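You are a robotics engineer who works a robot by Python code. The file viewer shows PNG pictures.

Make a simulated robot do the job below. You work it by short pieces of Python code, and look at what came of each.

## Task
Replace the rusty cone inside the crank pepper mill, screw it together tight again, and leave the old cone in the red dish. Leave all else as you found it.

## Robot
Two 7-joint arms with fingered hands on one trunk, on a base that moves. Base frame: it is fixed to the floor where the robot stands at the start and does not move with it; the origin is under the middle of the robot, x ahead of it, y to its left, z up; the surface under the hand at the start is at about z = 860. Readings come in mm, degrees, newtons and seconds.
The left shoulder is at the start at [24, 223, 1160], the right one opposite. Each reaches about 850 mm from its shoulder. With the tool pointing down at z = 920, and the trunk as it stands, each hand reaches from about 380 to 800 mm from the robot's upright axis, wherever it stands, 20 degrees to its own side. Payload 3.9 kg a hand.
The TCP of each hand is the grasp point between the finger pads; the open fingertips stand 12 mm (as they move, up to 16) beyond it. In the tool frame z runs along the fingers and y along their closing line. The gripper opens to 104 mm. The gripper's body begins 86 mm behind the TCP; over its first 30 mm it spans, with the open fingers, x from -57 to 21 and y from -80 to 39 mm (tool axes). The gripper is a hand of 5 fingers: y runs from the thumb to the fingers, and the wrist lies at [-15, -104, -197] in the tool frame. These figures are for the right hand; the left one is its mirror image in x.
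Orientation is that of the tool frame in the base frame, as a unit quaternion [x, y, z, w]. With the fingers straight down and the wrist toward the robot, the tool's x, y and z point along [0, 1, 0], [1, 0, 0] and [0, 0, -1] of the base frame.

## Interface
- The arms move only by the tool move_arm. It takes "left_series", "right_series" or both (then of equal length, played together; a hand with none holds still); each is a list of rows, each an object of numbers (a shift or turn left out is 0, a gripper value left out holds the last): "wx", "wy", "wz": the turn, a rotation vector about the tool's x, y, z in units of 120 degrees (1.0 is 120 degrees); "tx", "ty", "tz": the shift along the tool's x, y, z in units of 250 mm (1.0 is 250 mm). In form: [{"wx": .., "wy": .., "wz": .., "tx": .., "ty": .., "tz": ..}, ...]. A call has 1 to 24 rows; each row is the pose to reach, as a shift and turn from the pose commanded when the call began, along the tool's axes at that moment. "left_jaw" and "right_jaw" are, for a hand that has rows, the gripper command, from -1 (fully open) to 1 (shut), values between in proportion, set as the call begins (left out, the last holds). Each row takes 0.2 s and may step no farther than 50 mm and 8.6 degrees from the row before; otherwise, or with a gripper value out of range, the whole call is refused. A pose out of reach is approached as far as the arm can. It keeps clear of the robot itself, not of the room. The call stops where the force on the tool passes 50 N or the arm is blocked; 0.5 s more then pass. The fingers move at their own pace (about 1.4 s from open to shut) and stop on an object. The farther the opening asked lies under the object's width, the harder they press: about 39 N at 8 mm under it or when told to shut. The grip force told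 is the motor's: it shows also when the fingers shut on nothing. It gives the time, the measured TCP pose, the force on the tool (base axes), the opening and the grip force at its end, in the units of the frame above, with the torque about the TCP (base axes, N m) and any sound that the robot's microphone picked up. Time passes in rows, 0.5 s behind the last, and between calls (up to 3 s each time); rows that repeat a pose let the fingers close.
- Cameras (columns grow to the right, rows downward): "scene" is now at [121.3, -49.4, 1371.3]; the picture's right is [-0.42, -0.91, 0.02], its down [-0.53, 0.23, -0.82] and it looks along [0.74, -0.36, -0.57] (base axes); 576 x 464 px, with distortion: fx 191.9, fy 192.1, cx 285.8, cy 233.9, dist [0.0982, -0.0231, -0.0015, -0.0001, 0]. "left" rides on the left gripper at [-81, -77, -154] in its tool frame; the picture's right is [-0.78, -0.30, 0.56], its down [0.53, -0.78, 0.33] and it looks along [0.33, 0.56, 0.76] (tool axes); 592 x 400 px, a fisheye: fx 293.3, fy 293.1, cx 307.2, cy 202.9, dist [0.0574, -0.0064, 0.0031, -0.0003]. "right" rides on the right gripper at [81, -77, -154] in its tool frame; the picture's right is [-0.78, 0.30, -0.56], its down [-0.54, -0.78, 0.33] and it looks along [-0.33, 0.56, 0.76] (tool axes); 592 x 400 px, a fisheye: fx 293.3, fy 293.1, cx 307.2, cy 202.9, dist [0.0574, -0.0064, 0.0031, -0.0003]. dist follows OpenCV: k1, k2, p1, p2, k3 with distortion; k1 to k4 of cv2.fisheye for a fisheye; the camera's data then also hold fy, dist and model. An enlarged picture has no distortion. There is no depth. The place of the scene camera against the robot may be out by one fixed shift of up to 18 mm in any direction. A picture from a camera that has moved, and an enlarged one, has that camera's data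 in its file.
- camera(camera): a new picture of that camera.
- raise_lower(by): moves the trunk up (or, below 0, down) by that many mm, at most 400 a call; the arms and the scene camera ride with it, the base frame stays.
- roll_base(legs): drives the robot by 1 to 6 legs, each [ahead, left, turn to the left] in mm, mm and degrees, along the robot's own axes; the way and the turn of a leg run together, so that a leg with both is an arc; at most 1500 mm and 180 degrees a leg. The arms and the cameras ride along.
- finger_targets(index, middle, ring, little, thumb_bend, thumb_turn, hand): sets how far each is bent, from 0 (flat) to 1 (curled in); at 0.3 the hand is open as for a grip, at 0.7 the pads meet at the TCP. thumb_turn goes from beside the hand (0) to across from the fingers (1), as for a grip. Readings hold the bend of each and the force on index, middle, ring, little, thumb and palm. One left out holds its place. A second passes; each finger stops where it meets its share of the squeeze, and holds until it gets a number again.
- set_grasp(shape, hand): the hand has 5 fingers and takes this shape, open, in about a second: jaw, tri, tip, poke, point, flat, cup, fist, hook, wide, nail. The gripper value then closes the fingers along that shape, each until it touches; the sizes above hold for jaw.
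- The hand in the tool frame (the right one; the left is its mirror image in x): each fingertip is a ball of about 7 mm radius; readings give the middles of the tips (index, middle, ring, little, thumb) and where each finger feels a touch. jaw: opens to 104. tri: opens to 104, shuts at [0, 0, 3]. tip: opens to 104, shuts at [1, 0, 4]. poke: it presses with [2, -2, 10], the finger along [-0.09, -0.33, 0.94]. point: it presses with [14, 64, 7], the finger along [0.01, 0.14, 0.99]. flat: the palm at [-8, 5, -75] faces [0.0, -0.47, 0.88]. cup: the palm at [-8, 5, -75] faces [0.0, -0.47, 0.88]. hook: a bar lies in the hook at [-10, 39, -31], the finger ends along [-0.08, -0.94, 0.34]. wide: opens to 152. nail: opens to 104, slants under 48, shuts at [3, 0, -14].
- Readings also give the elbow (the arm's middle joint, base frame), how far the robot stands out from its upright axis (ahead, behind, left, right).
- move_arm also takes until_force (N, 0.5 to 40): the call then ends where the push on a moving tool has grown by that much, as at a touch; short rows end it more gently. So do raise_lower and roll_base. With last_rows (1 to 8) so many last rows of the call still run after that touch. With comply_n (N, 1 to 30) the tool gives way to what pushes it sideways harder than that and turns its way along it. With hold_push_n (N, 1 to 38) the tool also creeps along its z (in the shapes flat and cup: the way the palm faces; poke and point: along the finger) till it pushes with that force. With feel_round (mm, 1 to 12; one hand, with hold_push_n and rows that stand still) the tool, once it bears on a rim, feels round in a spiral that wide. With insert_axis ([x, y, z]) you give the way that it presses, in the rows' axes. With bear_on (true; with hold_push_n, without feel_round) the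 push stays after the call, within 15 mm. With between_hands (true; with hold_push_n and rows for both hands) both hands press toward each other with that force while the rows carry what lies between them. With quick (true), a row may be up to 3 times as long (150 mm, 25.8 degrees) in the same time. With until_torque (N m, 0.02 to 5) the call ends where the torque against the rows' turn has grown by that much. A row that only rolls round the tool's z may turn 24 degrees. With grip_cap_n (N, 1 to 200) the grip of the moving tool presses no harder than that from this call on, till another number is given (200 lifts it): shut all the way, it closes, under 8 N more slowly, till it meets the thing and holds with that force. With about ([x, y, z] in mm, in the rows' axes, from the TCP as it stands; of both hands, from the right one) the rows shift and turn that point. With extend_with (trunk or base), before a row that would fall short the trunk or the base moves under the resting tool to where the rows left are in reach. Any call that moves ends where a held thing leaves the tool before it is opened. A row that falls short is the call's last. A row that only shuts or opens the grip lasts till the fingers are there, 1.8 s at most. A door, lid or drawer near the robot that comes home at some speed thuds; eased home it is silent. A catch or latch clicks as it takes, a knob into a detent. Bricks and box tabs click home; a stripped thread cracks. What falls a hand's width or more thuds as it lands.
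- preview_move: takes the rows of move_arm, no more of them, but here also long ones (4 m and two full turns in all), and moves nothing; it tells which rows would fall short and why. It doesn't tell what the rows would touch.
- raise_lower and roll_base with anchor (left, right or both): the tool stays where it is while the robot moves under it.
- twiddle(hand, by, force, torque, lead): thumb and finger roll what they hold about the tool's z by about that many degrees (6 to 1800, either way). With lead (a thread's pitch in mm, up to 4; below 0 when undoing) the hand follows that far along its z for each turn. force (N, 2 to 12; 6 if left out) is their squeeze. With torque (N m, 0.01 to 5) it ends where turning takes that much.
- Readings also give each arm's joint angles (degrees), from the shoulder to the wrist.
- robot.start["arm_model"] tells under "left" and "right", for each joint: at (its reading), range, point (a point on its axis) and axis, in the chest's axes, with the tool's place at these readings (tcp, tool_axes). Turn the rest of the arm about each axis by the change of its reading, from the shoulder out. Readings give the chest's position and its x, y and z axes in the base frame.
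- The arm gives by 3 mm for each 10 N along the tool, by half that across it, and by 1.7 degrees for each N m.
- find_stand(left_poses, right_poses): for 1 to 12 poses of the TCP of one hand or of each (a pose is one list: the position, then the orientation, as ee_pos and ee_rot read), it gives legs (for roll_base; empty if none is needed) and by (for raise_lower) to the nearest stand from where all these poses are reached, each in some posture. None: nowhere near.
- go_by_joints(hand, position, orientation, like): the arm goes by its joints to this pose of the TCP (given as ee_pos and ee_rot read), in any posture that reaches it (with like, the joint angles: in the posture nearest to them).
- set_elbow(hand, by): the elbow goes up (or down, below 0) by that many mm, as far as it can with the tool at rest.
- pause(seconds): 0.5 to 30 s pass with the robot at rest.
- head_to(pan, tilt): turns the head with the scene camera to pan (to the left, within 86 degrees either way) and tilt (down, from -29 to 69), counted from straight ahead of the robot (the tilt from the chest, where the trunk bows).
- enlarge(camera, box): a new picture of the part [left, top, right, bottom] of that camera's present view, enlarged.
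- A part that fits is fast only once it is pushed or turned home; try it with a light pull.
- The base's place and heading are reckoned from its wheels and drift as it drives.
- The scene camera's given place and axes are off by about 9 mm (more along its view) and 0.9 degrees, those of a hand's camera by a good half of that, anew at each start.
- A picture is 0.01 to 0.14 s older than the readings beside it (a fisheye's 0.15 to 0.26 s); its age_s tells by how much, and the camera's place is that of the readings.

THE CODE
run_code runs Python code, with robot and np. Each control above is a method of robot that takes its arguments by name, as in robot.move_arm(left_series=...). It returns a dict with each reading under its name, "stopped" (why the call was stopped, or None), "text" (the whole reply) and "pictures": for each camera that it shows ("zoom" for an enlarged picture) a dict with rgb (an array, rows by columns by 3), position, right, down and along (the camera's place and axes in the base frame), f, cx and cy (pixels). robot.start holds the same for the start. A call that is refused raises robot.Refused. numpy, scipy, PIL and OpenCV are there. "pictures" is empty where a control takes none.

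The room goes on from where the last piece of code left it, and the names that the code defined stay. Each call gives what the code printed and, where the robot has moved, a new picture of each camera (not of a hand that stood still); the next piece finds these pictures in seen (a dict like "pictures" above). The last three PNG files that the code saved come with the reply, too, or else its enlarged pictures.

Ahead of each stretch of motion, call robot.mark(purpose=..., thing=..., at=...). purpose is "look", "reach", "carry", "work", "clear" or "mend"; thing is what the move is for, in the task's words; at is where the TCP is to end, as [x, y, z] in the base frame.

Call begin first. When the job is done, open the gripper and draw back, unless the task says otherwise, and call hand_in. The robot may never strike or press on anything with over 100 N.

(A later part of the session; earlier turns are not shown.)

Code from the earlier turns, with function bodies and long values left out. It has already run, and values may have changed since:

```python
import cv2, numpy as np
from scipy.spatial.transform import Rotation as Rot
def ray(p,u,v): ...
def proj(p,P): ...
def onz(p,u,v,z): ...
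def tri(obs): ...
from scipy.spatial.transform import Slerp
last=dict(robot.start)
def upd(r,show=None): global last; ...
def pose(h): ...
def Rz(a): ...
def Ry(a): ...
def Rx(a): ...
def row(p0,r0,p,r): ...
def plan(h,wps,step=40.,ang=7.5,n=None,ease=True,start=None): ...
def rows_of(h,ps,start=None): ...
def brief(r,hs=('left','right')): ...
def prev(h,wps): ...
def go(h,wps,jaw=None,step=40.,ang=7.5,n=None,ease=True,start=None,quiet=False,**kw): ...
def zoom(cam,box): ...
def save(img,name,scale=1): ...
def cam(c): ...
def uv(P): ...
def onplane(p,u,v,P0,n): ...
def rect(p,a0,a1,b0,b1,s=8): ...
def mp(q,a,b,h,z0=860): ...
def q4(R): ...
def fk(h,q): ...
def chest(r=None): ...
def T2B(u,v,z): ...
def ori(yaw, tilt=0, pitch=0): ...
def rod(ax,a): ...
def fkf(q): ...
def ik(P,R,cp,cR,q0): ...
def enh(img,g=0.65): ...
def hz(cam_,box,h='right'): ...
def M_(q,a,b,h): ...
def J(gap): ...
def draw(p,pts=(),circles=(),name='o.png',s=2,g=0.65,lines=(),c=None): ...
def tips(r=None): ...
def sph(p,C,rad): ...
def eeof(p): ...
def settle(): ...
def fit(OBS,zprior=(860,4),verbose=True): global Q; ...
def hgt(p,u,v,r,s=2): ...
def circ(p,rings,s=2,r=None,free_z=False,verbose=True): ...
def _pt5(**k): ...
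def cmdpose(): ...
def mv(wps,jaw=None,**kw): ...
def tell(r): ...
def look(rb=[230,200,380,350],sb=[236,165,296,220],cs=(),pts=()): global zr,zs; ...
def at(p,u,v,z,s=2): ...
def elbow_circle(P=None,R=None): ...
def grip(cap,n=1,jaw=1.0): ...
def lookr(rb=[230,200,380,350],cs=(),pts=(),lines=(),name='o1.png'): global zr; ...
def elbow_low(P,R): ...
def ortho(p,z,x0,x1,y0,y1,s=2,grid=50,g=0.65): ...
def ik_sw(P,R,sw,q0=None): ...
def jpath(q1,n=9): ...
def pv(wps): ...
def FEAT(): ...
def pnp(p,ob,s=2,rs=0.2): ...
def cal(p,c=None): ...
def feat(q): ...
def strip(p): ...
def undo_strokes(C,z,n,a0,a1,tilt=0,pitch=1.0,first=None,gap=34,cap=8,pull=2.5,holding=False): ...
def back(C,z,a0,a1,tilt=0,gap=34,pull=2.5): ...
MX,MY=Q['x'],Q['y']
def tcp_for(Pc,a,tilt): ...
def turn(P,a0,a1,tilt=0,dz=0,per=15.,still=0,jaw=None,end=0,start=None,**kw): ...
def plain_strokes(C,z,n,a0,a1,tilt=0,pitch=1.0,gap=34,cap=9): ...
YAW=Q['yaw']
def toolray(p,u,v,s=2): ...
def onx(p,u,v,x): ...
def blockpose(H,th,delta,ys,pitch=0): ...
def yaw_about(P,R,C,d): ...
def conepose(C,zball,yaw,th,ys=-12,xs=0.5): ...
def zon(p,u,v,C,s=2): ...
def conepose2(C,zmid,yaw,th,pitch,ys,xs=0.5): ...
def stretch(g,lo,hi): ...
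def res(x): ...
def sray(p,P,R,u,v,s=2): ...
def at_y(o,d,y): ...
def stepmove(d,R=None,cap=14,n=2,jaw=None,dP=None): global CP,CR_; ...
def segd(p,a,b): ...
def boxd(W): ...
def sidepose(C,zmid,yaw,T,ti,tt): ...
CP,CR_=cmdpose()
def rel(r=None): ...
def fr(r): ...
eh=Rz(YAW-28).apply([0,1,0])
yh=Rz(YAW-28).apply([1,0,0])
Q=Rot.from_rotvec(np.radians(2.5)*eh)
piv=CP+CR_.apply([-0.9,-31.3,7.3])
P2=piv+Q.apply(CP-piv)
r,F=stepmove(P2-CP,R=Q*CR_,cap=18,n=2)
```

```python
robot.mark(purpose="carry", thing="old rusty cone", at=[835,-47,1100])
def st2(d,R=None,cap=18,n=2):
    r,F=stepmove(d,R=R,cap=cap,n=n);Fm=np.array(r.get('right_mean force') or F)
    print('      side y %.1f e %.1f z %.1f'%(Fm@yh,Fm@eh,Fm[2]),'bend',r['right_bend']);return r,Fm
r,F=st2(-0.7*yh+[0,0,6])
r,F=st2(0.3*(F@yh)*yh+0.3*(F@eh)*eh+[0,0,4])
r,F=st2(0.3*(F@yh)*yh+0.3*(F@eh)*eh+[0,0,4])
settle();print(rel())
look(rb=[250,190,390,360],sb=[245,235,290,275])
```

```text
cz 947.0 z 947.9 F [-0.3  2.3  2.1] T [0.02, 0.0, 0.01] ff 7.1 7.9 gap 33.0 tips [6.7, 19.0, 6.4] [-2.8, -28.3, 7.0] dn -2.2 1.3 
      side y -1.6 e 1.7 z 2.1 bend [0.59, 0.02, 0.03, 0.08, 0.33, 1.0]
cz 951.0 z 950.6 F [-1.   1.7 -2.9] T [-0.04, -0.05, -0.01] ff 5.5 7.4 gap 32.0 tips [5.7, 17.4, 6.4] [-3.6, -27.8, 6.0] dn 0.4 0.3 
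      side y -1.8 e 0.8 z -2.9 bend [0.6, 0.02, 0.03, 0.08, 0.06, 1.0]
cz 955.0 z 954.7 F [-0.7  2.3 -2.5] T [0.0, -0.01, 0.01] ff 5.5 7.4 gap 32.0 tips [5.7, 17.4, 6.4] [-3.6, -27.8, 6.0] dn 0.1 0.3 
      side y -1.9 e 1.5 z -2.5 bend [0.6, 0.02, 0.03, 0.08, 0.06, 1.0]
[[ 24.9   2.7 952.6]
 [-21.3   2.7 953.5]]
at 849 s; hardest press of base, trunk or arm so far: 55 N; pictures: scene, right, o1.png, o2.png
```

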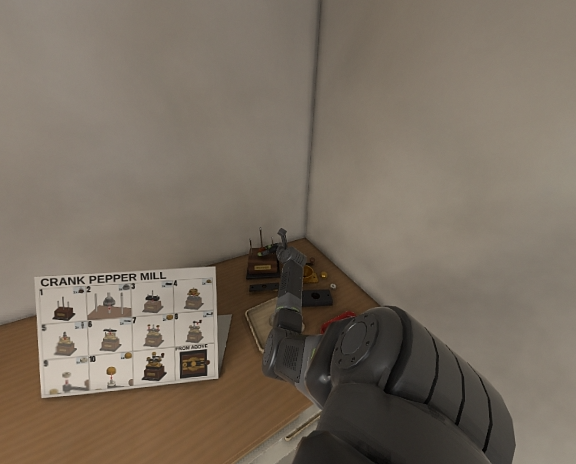

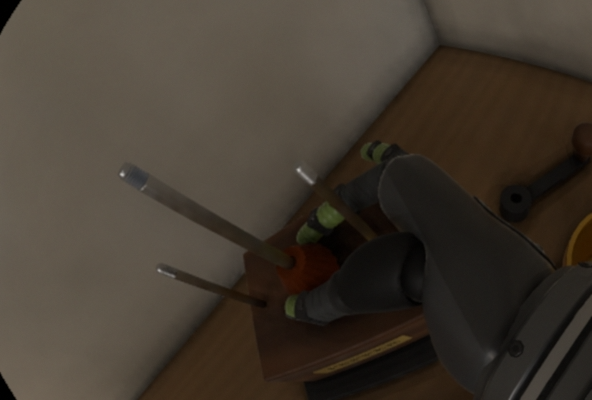

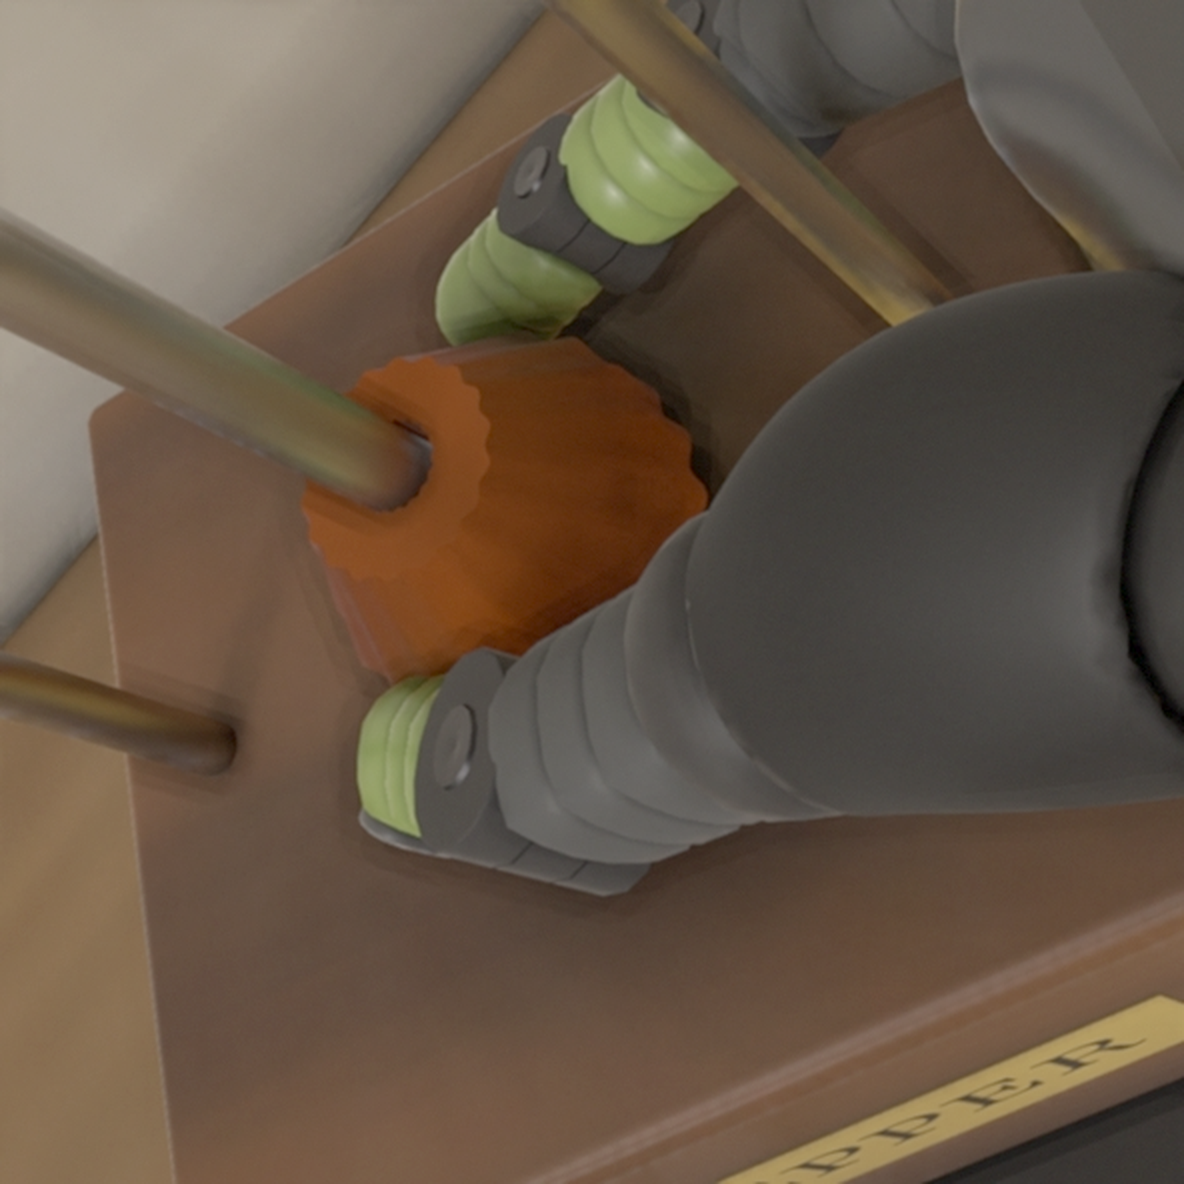

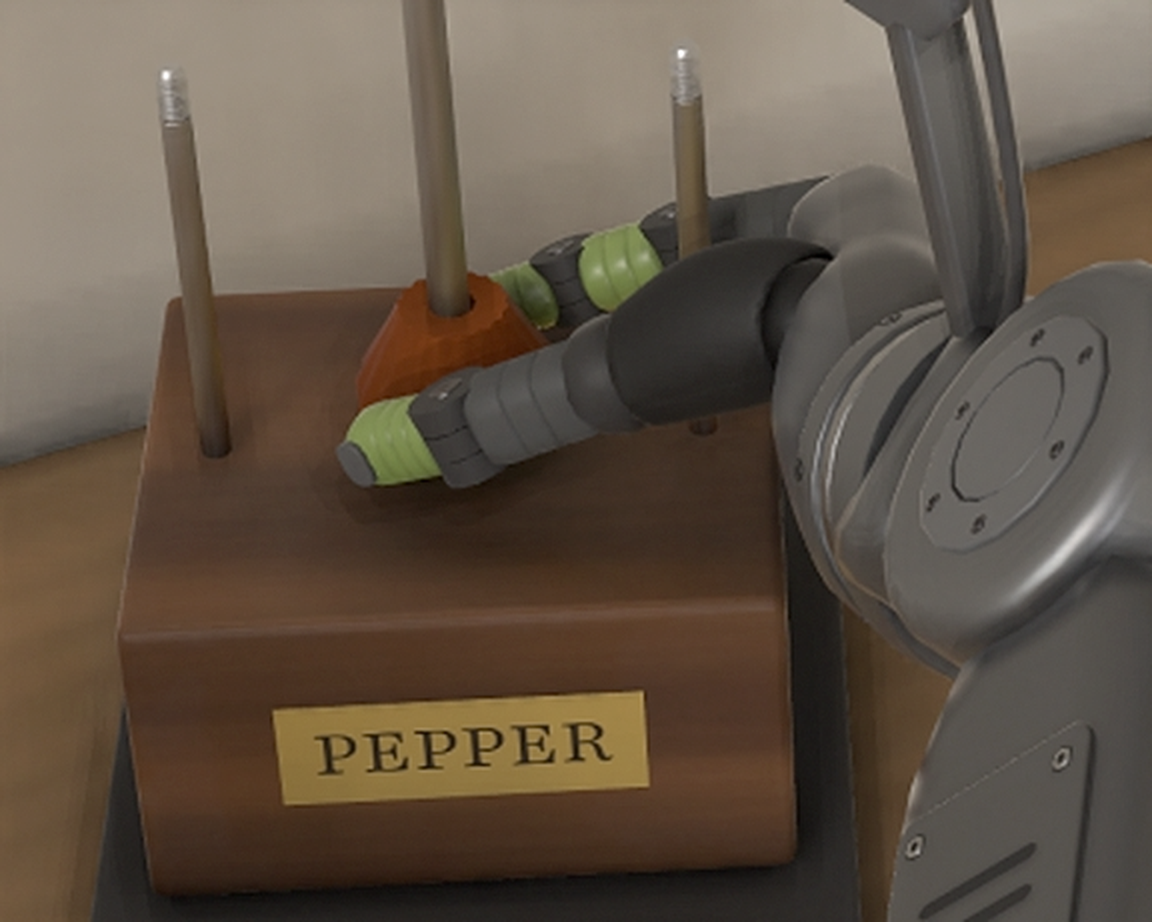

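```python
r,F=st2(-2.0*eh-1.0*yh+[0,0,5])
r,F=st2(0.4*(F@yh)*yh+[0,0,8],n=2)
settle();print(rel())
look(rb=[250,190,390,360],sb=[245,230,290,270])
```

```text
cz 960.0 z 959.1 F [ 0.9  2.2 -2. ] T [0.0, 0.03, -0.04] ff 6.0 6.3 gap 32.1 tips [5.7, 17.4, 6.4] [-3.6, -27.8, 6.0] dn 0.2 0.3 
      side y -0.5 e 2.3 z -2.0 bend [0.6, 0.02, 0.03, 0.08, 0.06, 1.0]
cz 968.0 z 967.5 F [ 0.6  2.1 -2.2] T [-0.04, 0.02, 0.02] ff 6.1 6.1 gap 32.0 tips [5.7, 17.4, 6.4] [-3.6, -27.8, 6.0] dn -0.5 0.1 
      side y -0.7 e 2.1 z -2.2 bend [0.59, 0.02, 0.03, 0.08, 0.06, 1.0]
[[ 24.9   1.2 966.9]
 [-21.3   1.2 967.7]]
at 850 s; hardest press of base, trunk or arm so far: 55 N; pictures: scene, right, o1.png, o2.png
```

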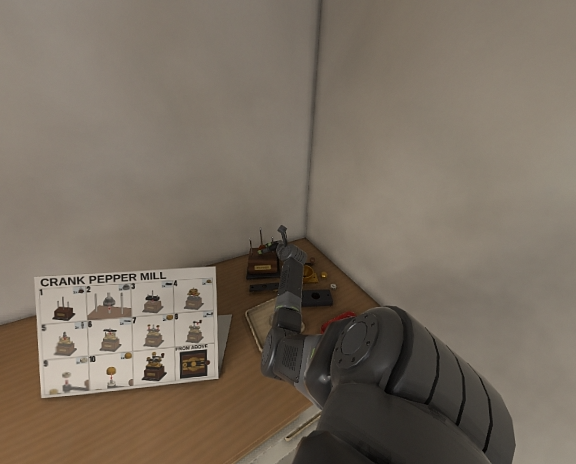

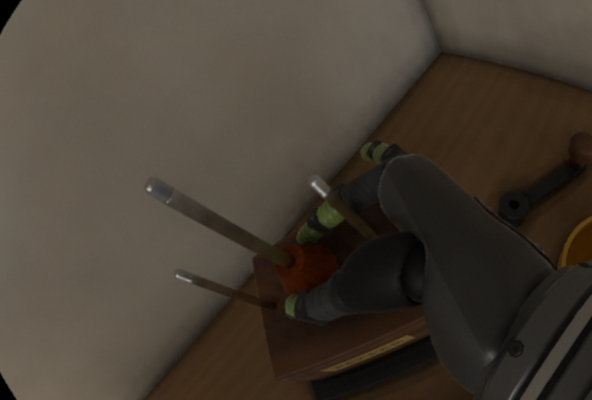

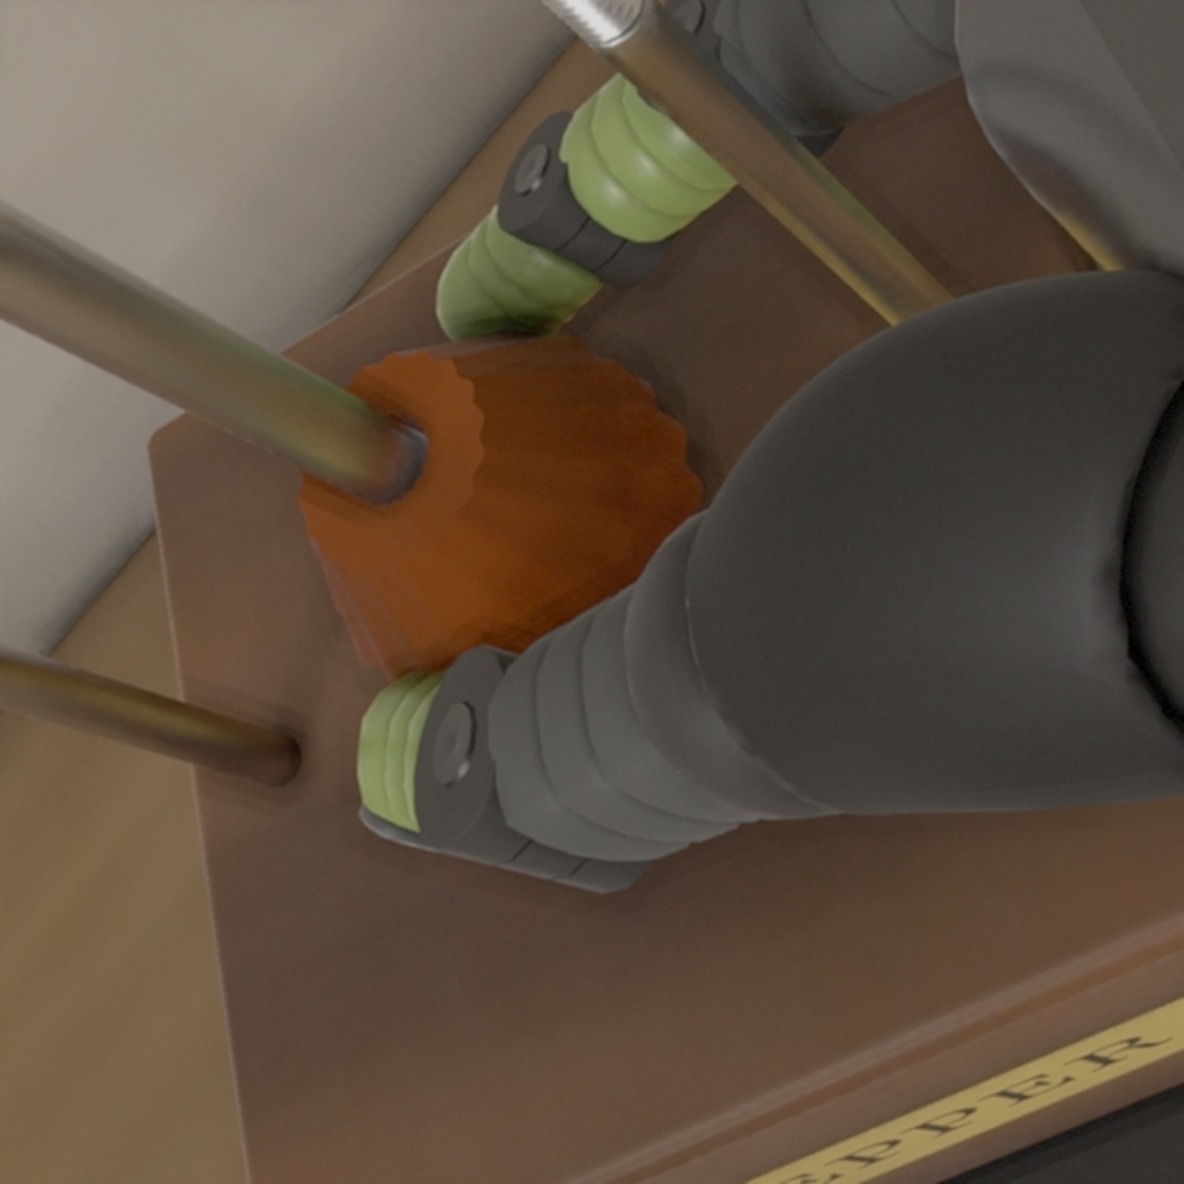

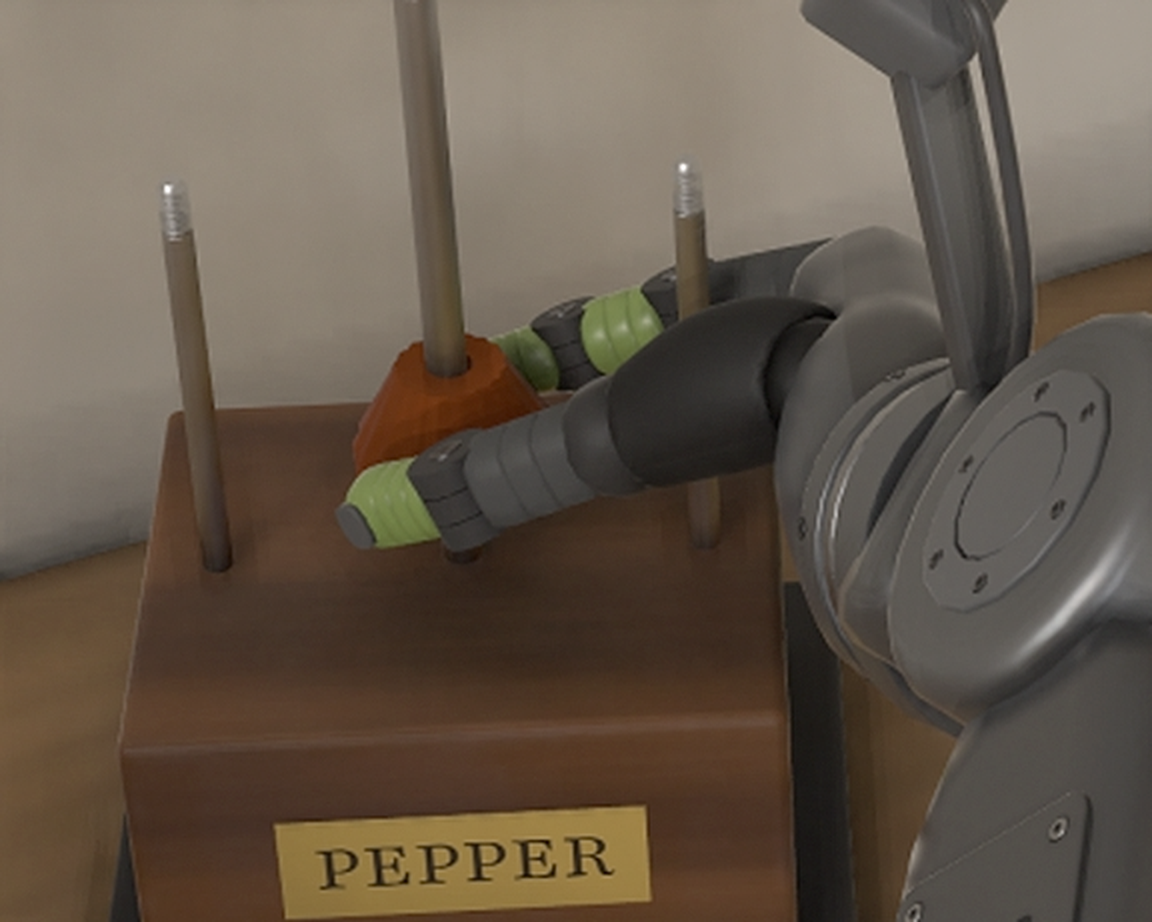

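```python
def lift(dz,side=np.zeros(3),cap=18,step=12):
    global CP,CR_
    n=max(2,int(np.ceil(abs(dz)/step)));P2=CP+side+[0,0,dz]
    ps=[(CP+side*min(1,2*(i+1)/n)+[0,0,dz*(i+1)/n],CR_) for i in range(n)]
    r=upd(robot.move_arm(right_series=rows_of('right',ps,(CP,CR_)),grip_cap_n=cap));CP=P2
    F=np.array(r['right_ft_force']);fr(r);print('      cz %.1f side y %.1f e %.1f z %.1f'%(CP[2],F@yh,F@eh,F[2]));return r,F
r,F=lift(24,3*eh-0.3*yh)
r,F=lift(36,0.6*(F@eh)*eh+0.5*(F@yh)*yh)
if r['right_finger_gap']>30:
    r,F=lift(36,0.6*(F@eh)*eh+0.5*(F@yh)*yh)
look(rb=[250,190,390,360],sb=[240,205,295,255])
```

```text
850.8 F [-1.5, 1.2, -2.9] ff [5.5, 0.0, 0.0, 0.0, 6.9, 0.0] tips [ 5.7 17.4  6.4] [ -3.6 -27.8   6. ] bend [0.6, 0.02, 0.03, 0.08, 0.06, 1.0] n [array([-3.1,  1.1,  0.6]), array([ 2.5, -4. ,  0.4])]
      cz 992.0 side y -1.9 e 0.1 z -2.9
851.8 F [0.1, 0.7, -0.9] ff [6.3, 0.0, 0.0, 0.0, 6.4, 0.0] tips [ 5.7 17.4  6.4] [ -3.6 -27.8   6. ] bend [0.59, 0.02, 0.03, 0.08, 0.06, 1.0] n [array([-2.6,  2.4, -0.4]), array([ 2.3, -3.9,  0.7])]
      cz 1028.0 side y -0.3 e 0.6 z -0.9
852.7 F [0.3, -0.6, -1.6] ff [6.5, 0.0, 0.0, 0.0, 6.2, 0.0] tips [ 5.7 17.4  6.4] [ -3.6 -27.8   6. ] bend [0.59, 0.02, 0.03, 0.08, 0.06, 1.0] n [array([-3.3,  1.9,  0.8]), array([ 3. , -3.8,  0.5])]
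      cz 1064.0 side y 0.6 e -0.3 z -1.6
at 853 s; hardest press of base, trunk or arm so far: 55 N; pictures: scene, right, o1.png, o2.png
```

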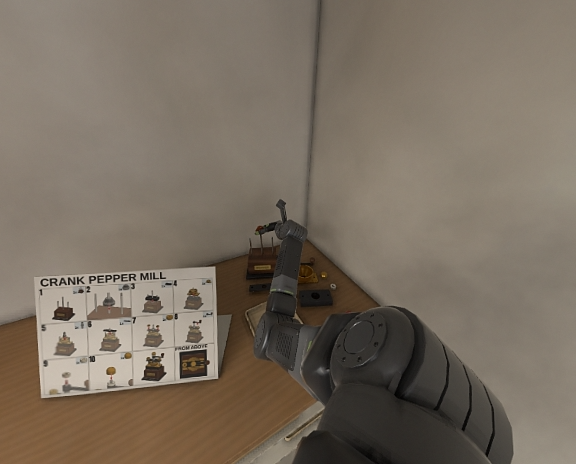

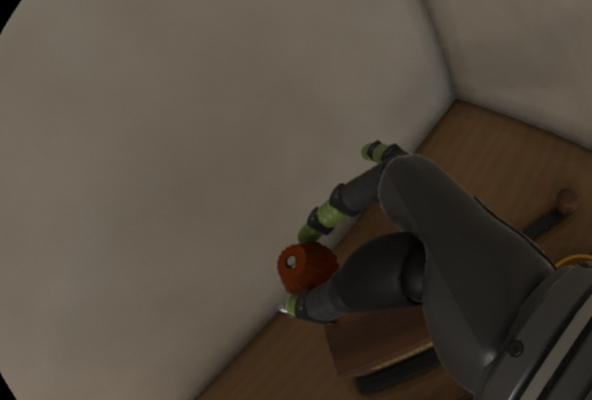

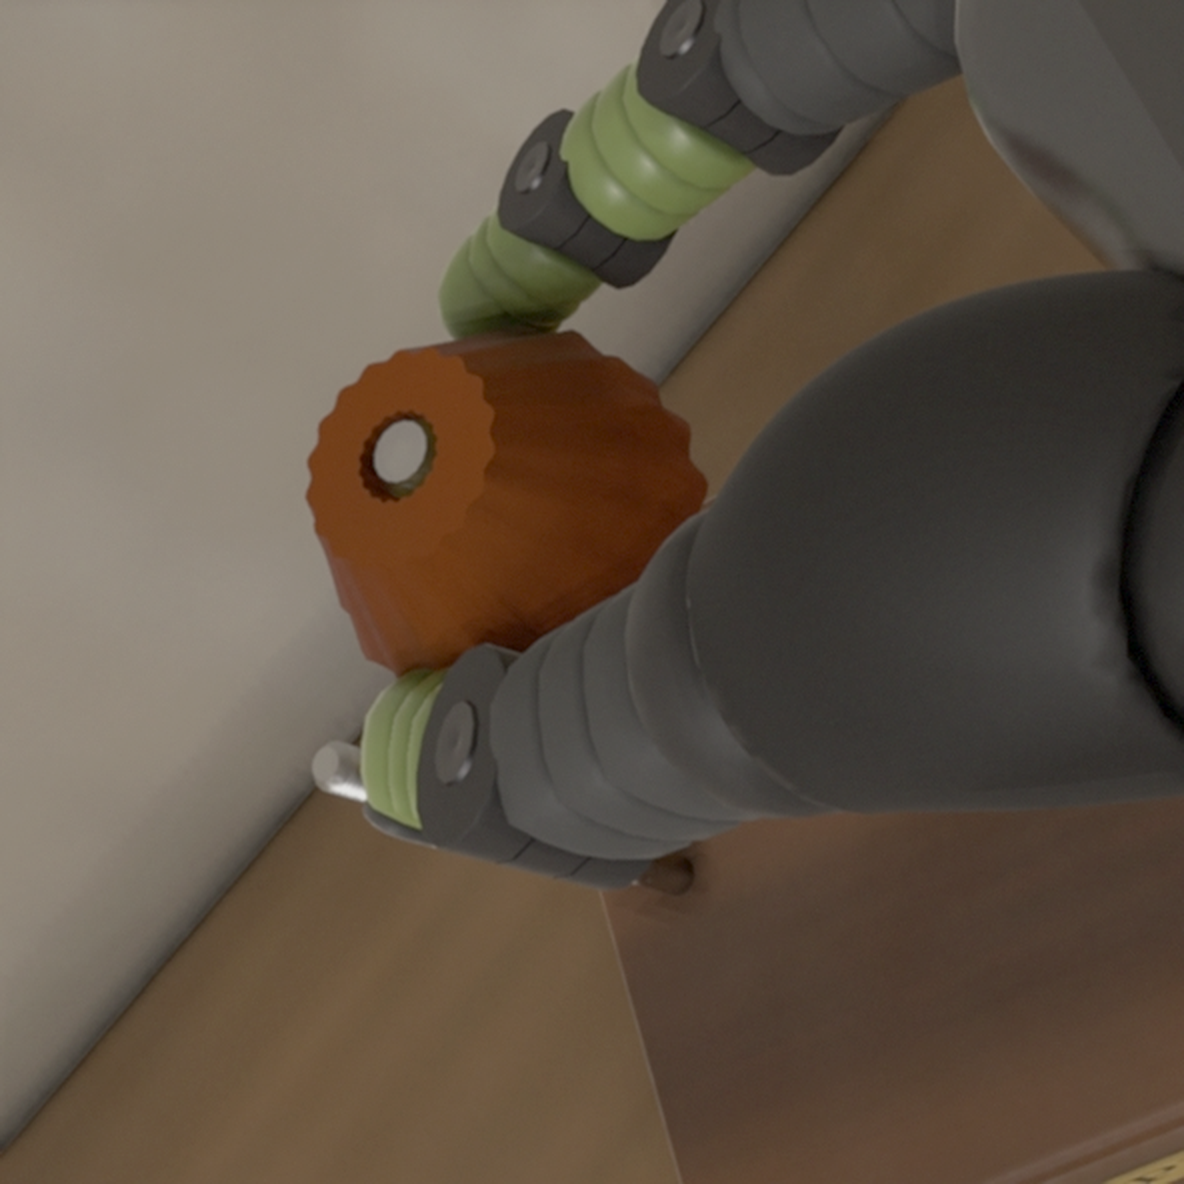

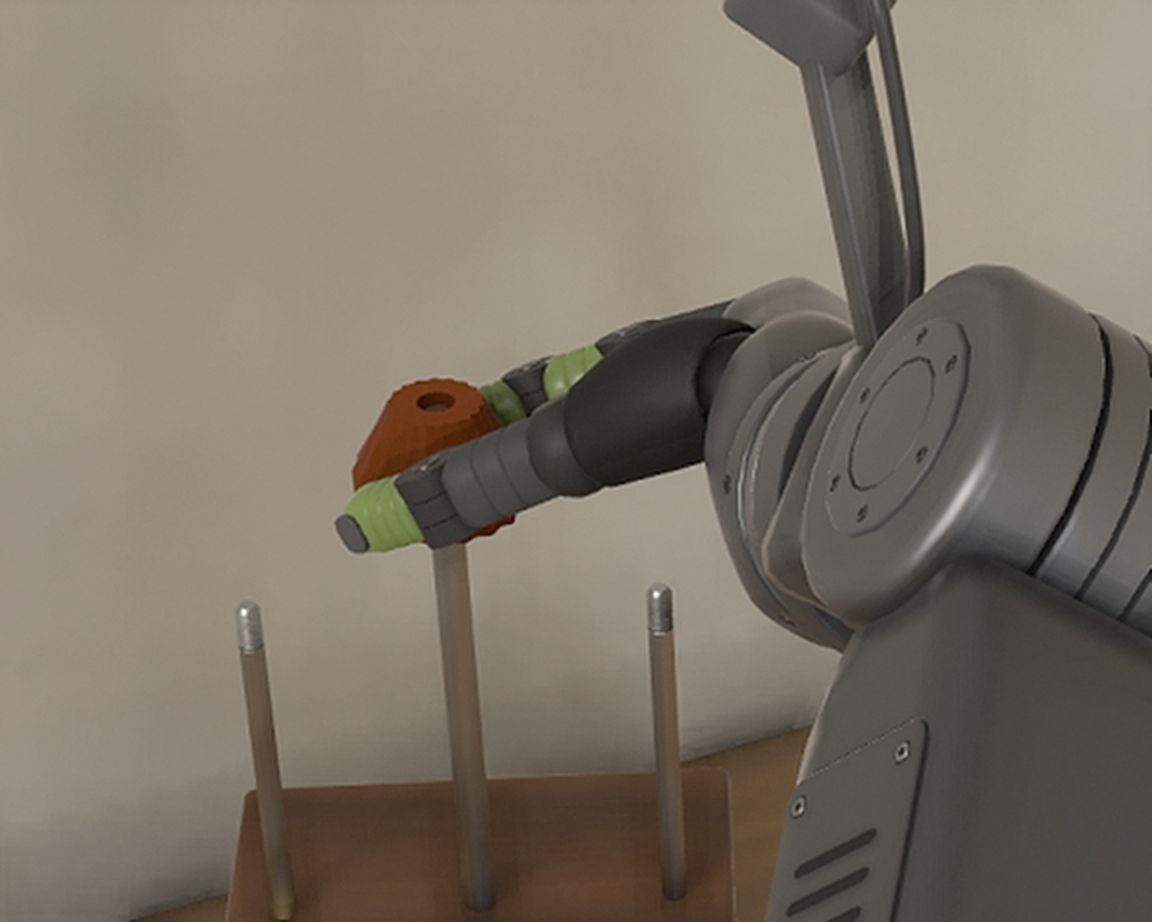

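```python
TI=np.array([5.7,17.4,6.4]);TT=np.array([-3.6,-27.8,6.0])
cone_t=CR_.inv().apply(np.array([MX,MY,CP[2]+(941+7.3-949)])-CP) # rough cone axis point in the tool frame
print(cone_t, (TI+TT)/2)
DC=np.array([448,-270.]);du=Rz(18).apply([1,0,0])[:2];dv=Rz(18).apply([0,1,0])[:2]
def rimd(W,hu,hv):
    q=np.c_[(W[:,:2]-DC)@du,(W[:,:2]-DC)@dv];d=np.abs(q)-[hu,hv]
    s=np.linalg.norm(np.maximum(d,0),axis=1)+np.minimum(d.max(1),0)
    return np.hypot(s,np.maximum(W[:,2]-889,0))
FING=[([-8,30,-70],[-11.3,103.6,-16.9]),([-27,24,-73],[-31.6,94.6,-21.3]),([-45,15,-78],[-50.8,71.9,-31.7])]
for T in (22,30):
  for yaw in (-15,0,15):
    tau=np.radians(67-T);zm=865+16*np.sin(tau)+7.3*np.cos(tau)
    P,R=sidepose(DC+12*du,zm,yaw,T,TI,TT)
    W=np.vstack([P+R.apply(np.linspace(m,t,30)) for m,t in FING])
    print(T,yaw,P,'rim',round(rimd(W,71,59).min()-8),round(rimd(W,59,71).min()-8),'table',round(W[:,2].min()-7-862),'tips',W[29],W[89],'wrist uv',uv(P+R.apply([-15,-104,-197])),elbow_low(P,R))
    pv([(CP+[0,0,45],CR_),(P+[0,0,120],R),(P,R)])
```

```text
[-0.6 -4.7  2.9] [ 1.1 -5.2  6.2]
22 -15 [ 463.  -271.7  886.5] rim 19 11 table 19 tips [ 549.3 -332.3  891. ] [ 502.3 -356.4  892.4] wrist uv [ 237. -396. 1071.] ('L', 313, 'lowest', array([161.2, -99.7, 947.6]), array([ 125., -142.,  948.]), 'min v', -500)
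every row is in reach
22 0 [ 464.2 -270.6  886.5] rim 12 8 table 19 tips [ 563.3 -306.8  891. ] [ 524.2 -342.2  892.4] wrist uv [ 243. -428. 1071.] ('L', 338, 'lowest', array([ 182.8, -124.4,  945.4]), array([ 138., -172.,  945.]), 'min v', -499)
every row is in reach
22 15 [ 465.2 -269.2  886.5] rim 10 6 table 19 tips [ 570.2 -278.6  891. ] [ 541.6 -322.8  892.4] wrist uv [ 257. -457. 1071.] ('L', 365, 'lowest', array([ 203.2, -149. ,  946.5]), array([ 151., -202.,  946.]), 'min v', -499)
every row is in reach
30 -15 [ 462.8 -272.3  884.8] rim 18 8 table 10 tips [ 549.  -333.2  884.3] [ 502.1 -357.1  880.7] wrist uv [ 224. -418. 1058.] ('L', 333, 'lowest', array([ 169.8, -106.1,  946.6]), array([ 131., -151.,  947.]), 'min v', -500)
every row is in reach
30 0 [ 464.2 -271.2  884.8] rim 8 3 table 10 tips [ 563.3 -307.8  884.3] [ 524.2 -343.   880.7] wrist uv [ 236. -452. 1058.] ('L', 362, 'lowest', array([ 191.7, -136.1,  945.5]), array([ 144., -186.,  946.]), 'min v', -500)
every row is in reach
30 15 [ 465.3 -269.8  884.8] rim 4 2 table 10 tips [ 570.5 -279.5  884.3] [ 541.8 -323.6  880.7] wrist uv [ 256. -483. 1058.] ('L', 391, 'lowest', array([ 213.1, -163.2,  948.3]), array([ 156., -218.,  948.]), 'min v', -501)
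every row is in reach
at 853 s; hardest press of base, trunk or arm so far: 55 N; pictures: scene
```

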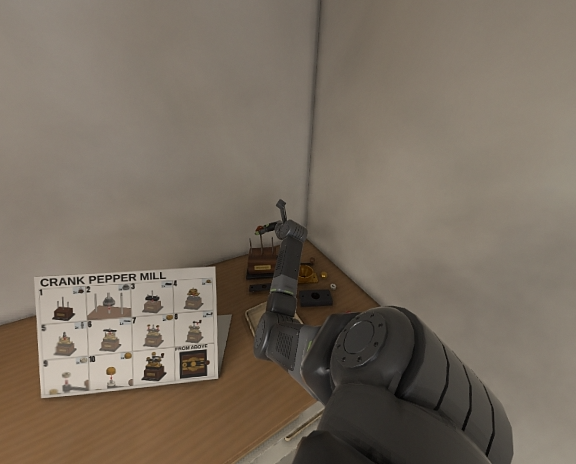

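```python
T=25;tau=np.radians(67-T);zm=865+16*np.sin(tau)+7.3*np.cos(tau)
Pd,Rd=sidepose(DC+8*du,zm,-5,T,TI,TT)
Rm=Slerp([0,1],Rot.concatenate([CR_,Rd]))([0.45])[0]
wps=[(CP+[0,0,45],CR_),(np.array([690,-135,1095.]),Rm),(Pd+[15,8,110],Rd),(Pd+[0,0,50],Rd)]
ps=plan('right',wps[1:],26,5,None,True,(wps[0][0],CR_));print(len(ps))
lows=[elbow_low(p,R_)[3][2] for p,R_ in ps];print(np.round(lows), [round(elbow_low(p,R_)[4][0]) for p,R_ in ps])
robot.mark(purpose="carry", thing="old rusty cone to the red dish", at=list(map(float,np.round(Pd))))
r,F=lift(45,0.3*(F@eh)*eh+0.3*(F@yh)*yh)
if r['right_finger_gap']>29 and len(ps)<=24:
    r=mv(wps[1:],step=26,ang=5,grip_cap_n=18);fr(r)
look(rb=[200,130,500,400],sb=[270,260,400,370])
```

```text
21
[1020. 1014. 1009. 1004. 1000.  997.  995.  989.  984.  979.  974.  969.  965.  962.  959.  956.  954.  952.  948.  946.  946.] [337, 327, 318, 309, 301, 293, 286, 275, 262, 250, 238, 226, 215, 204, 193, 183, 175, 166, 157, 149, 146]
853.9 F [0.0, -0.3, -0.5] ff [6.2, 0.2, 0.1, 0.0, 6.3, 0.1] tips [ 5.7 17.4  6.4] [ -3.6 -27.8   6. ] bend [0.59, 0.02, 0.03, 0.08, 0.06, 1.0] n [array([-2.6,  1.6,  0.2]), array([ 3.3, -4.2,  0.3])]
      cz 1109.0 side y 0.2 e -0.2 z -0.5
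t 859.3 stopped: None
right pos [460.8, -271.3, 936.0] y [0.96, -0.269, -0.078] z [0.045, 0.423, -0.905] F [-0.1, -0.4, -1.7] T [-0.04, -0.03, 0.0] gap 32.0 grip 5.7 ff [6.2, 0.0, 0.0, 0.1, 6.4, 0.0]
   joints [-29.2, -2.2, 83.6, 129.2, 52.8, -84.0, 13.4] elbow [86.0, -254.5, 985.3]
   settled [ 460.8 -271.2  935.5] elbow uv [   8. -269.  985.] tips [5.7, 17.4, 6.4] [-3.6, -27.8, 6.0]
    ["right joints allow a turn about the tool's z of: [50.0, -210.0]", 'hardest press of base, trunk or arm so far: 55 N', 'stops so far: 1']
859.3 F [-0.1, -0.4, -1.7] ff [6.2, 0.0, 0.0, 0.1, 6.4, 0.0] tips [ 5.7 17.4  6.4] [ -3.6 -27.8   6. ] bend [0.59, 0.02, 0.03, 0.08, 0.06, 1.0] n [array([-3. , -0.2,  0.5]), array([ 4.4, -0.7,  0.2])]
at 859 s; hardest press of base, trunk or arm so far: 55 N; pictures: scene, right, o1.png, o2.png
```

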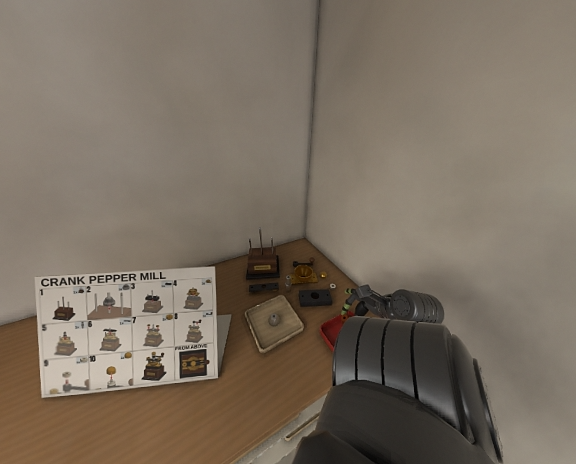

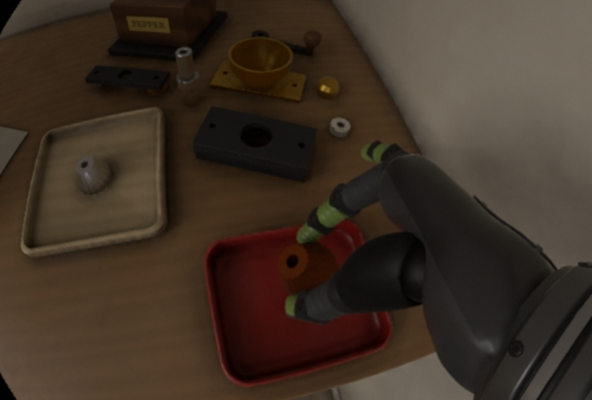

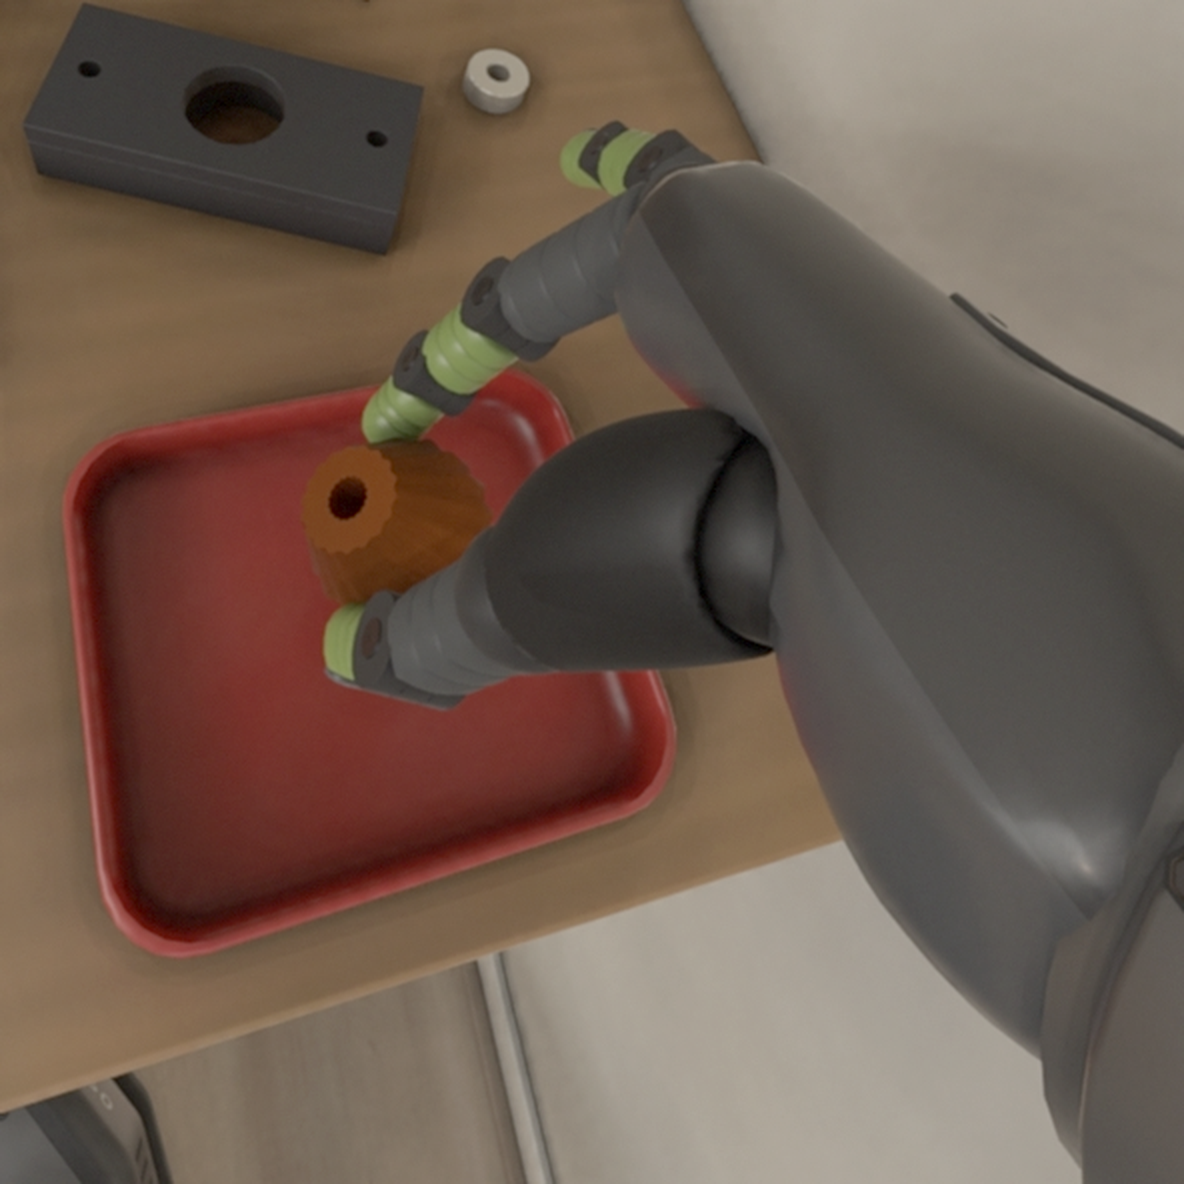

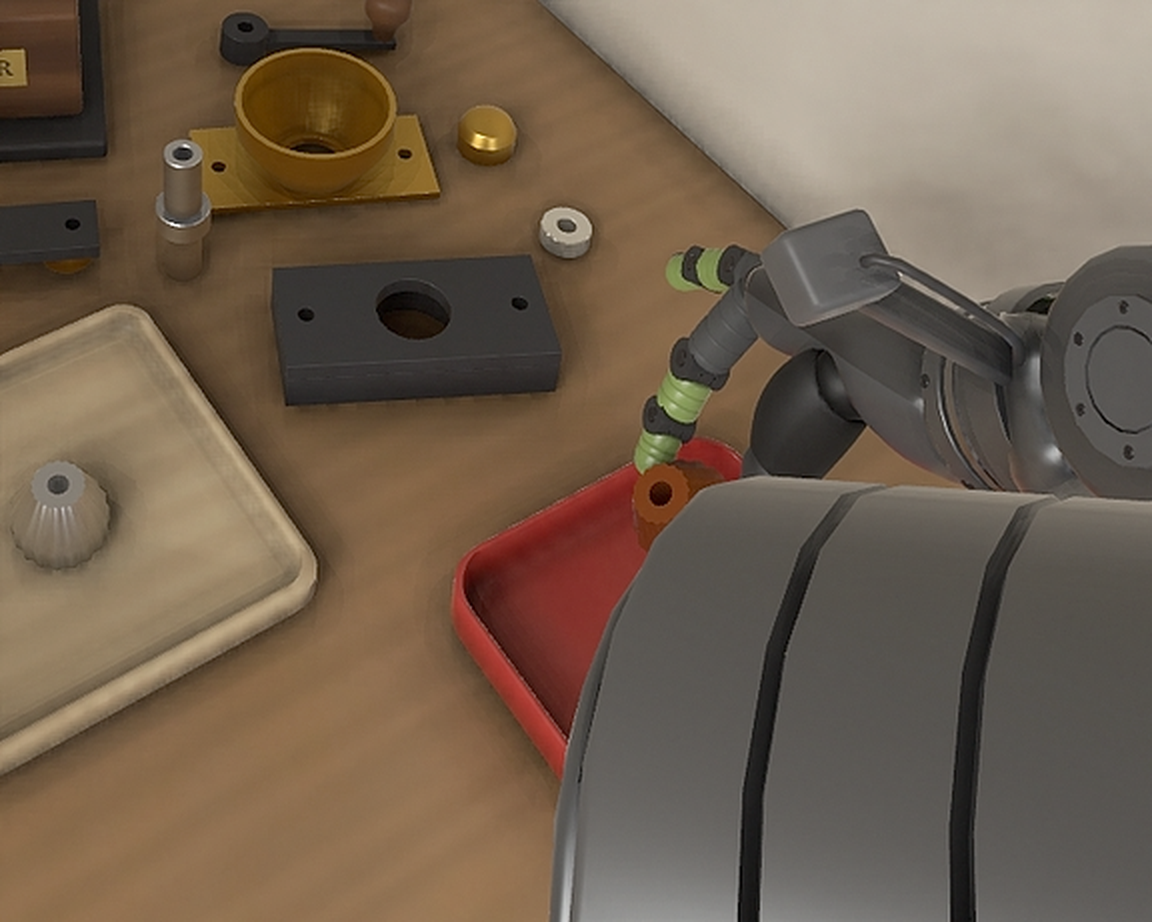

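```python
zc_new=hz('right',[55,135,135,215]);draw(zc_new,[],[],'o3.png')
r=mv([(Pd+[0,0,14],Rd)],step=12,grip_cap_n=18)
r=mv([(Pd+[0,0,-10],Rd)],step=3,ease=False,until_force=2.5,grip_cap_n=18);fr(r)
lookr([230,170,420,370])
```

```text
t 860.4 stopped: None
right pos [458.9, -272.3, 900.1] y [0.959, -0.27, -0.081] z [0.043, 0.424, -0.905] F [0.2, -0.5, -1.8] T [0.02, -0.02, -0.03] gap 32.0 grip 6.4 ff [6.4, 0.0, 0.1, 0.0, 6.3, 0.0]
   joints [-34.9, -3.8, 76.4, 124.8, 53.0, -72.9, 13.2] elbow [62.9, -267.7, 1003.1]
   settled [ 459.7 -273.1  900.1] elbow uv [ -18. -274. 1003.] tips [5.7, 17.4, 6.4] [-3.6, -27.8, 6.0]
    ["right joints allow a turn about the tool's z of: [60.0, -200.0]", 'hardest press of base, trunk or arm so far: 55 N', 'stops so far: 1']
t 862.5 stopped: stopped in row 8 (right hand): the force on the tool changed by as much as was asked; the commanded pose now lies on the row's line, as far along as the tool got
right pos [459.6, -273.1, 885.1] y [0.959, -0.27, -0.081] z [0.043, 0.424, -0.905] F [-0.6, 0.0, -0.7] T [0.01, 0.0, -0.02] gap 32.0 grip 7.0 ff [6.5, 0.1, 0.1, 0.1, 6.6, 0.0]
   joints [-43.6, -1.6, 68.5, 122.8, 54.4, -62.4, 18.2] elbow [48.4, -303.8, 1029.5]
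   settled [ 460.  -272.7  884.1] elbow uv [ -43. -305. 1030.] tips [5.7, 17.4, 6.4] [-2.7, -28.1, 5.8]
    ["right joints allow a turn about the tool's z of: [70.0, -200.0]", 'hardest press of base, trunk or arm so far: 55 N', 'stops so far: 1', "stopped in row 8 (right hand): the force on the tool changed by as much as was asked; the commanded pose now lies on the row's line, as far along as the tool got"]
862.5 F [-0.6, 0.0, -0.7] ff [6.5, 0.1, 0.1, 0.1, 6.6, 0.0] tips [ 5.7 17.4  6.4] [ -2.7 -28.1   5.8] bend [0.59, 0.02, 0.03, 0.08, 0.06, 1.0] n [array([-3.5,  0.3,  1. ]), array([ 4.7, -1.6, -0.8])]
at 863 s; hardest press of base, trunk or arm so far: 55 N; pictures: scene, right, o3.png, o1.png
```

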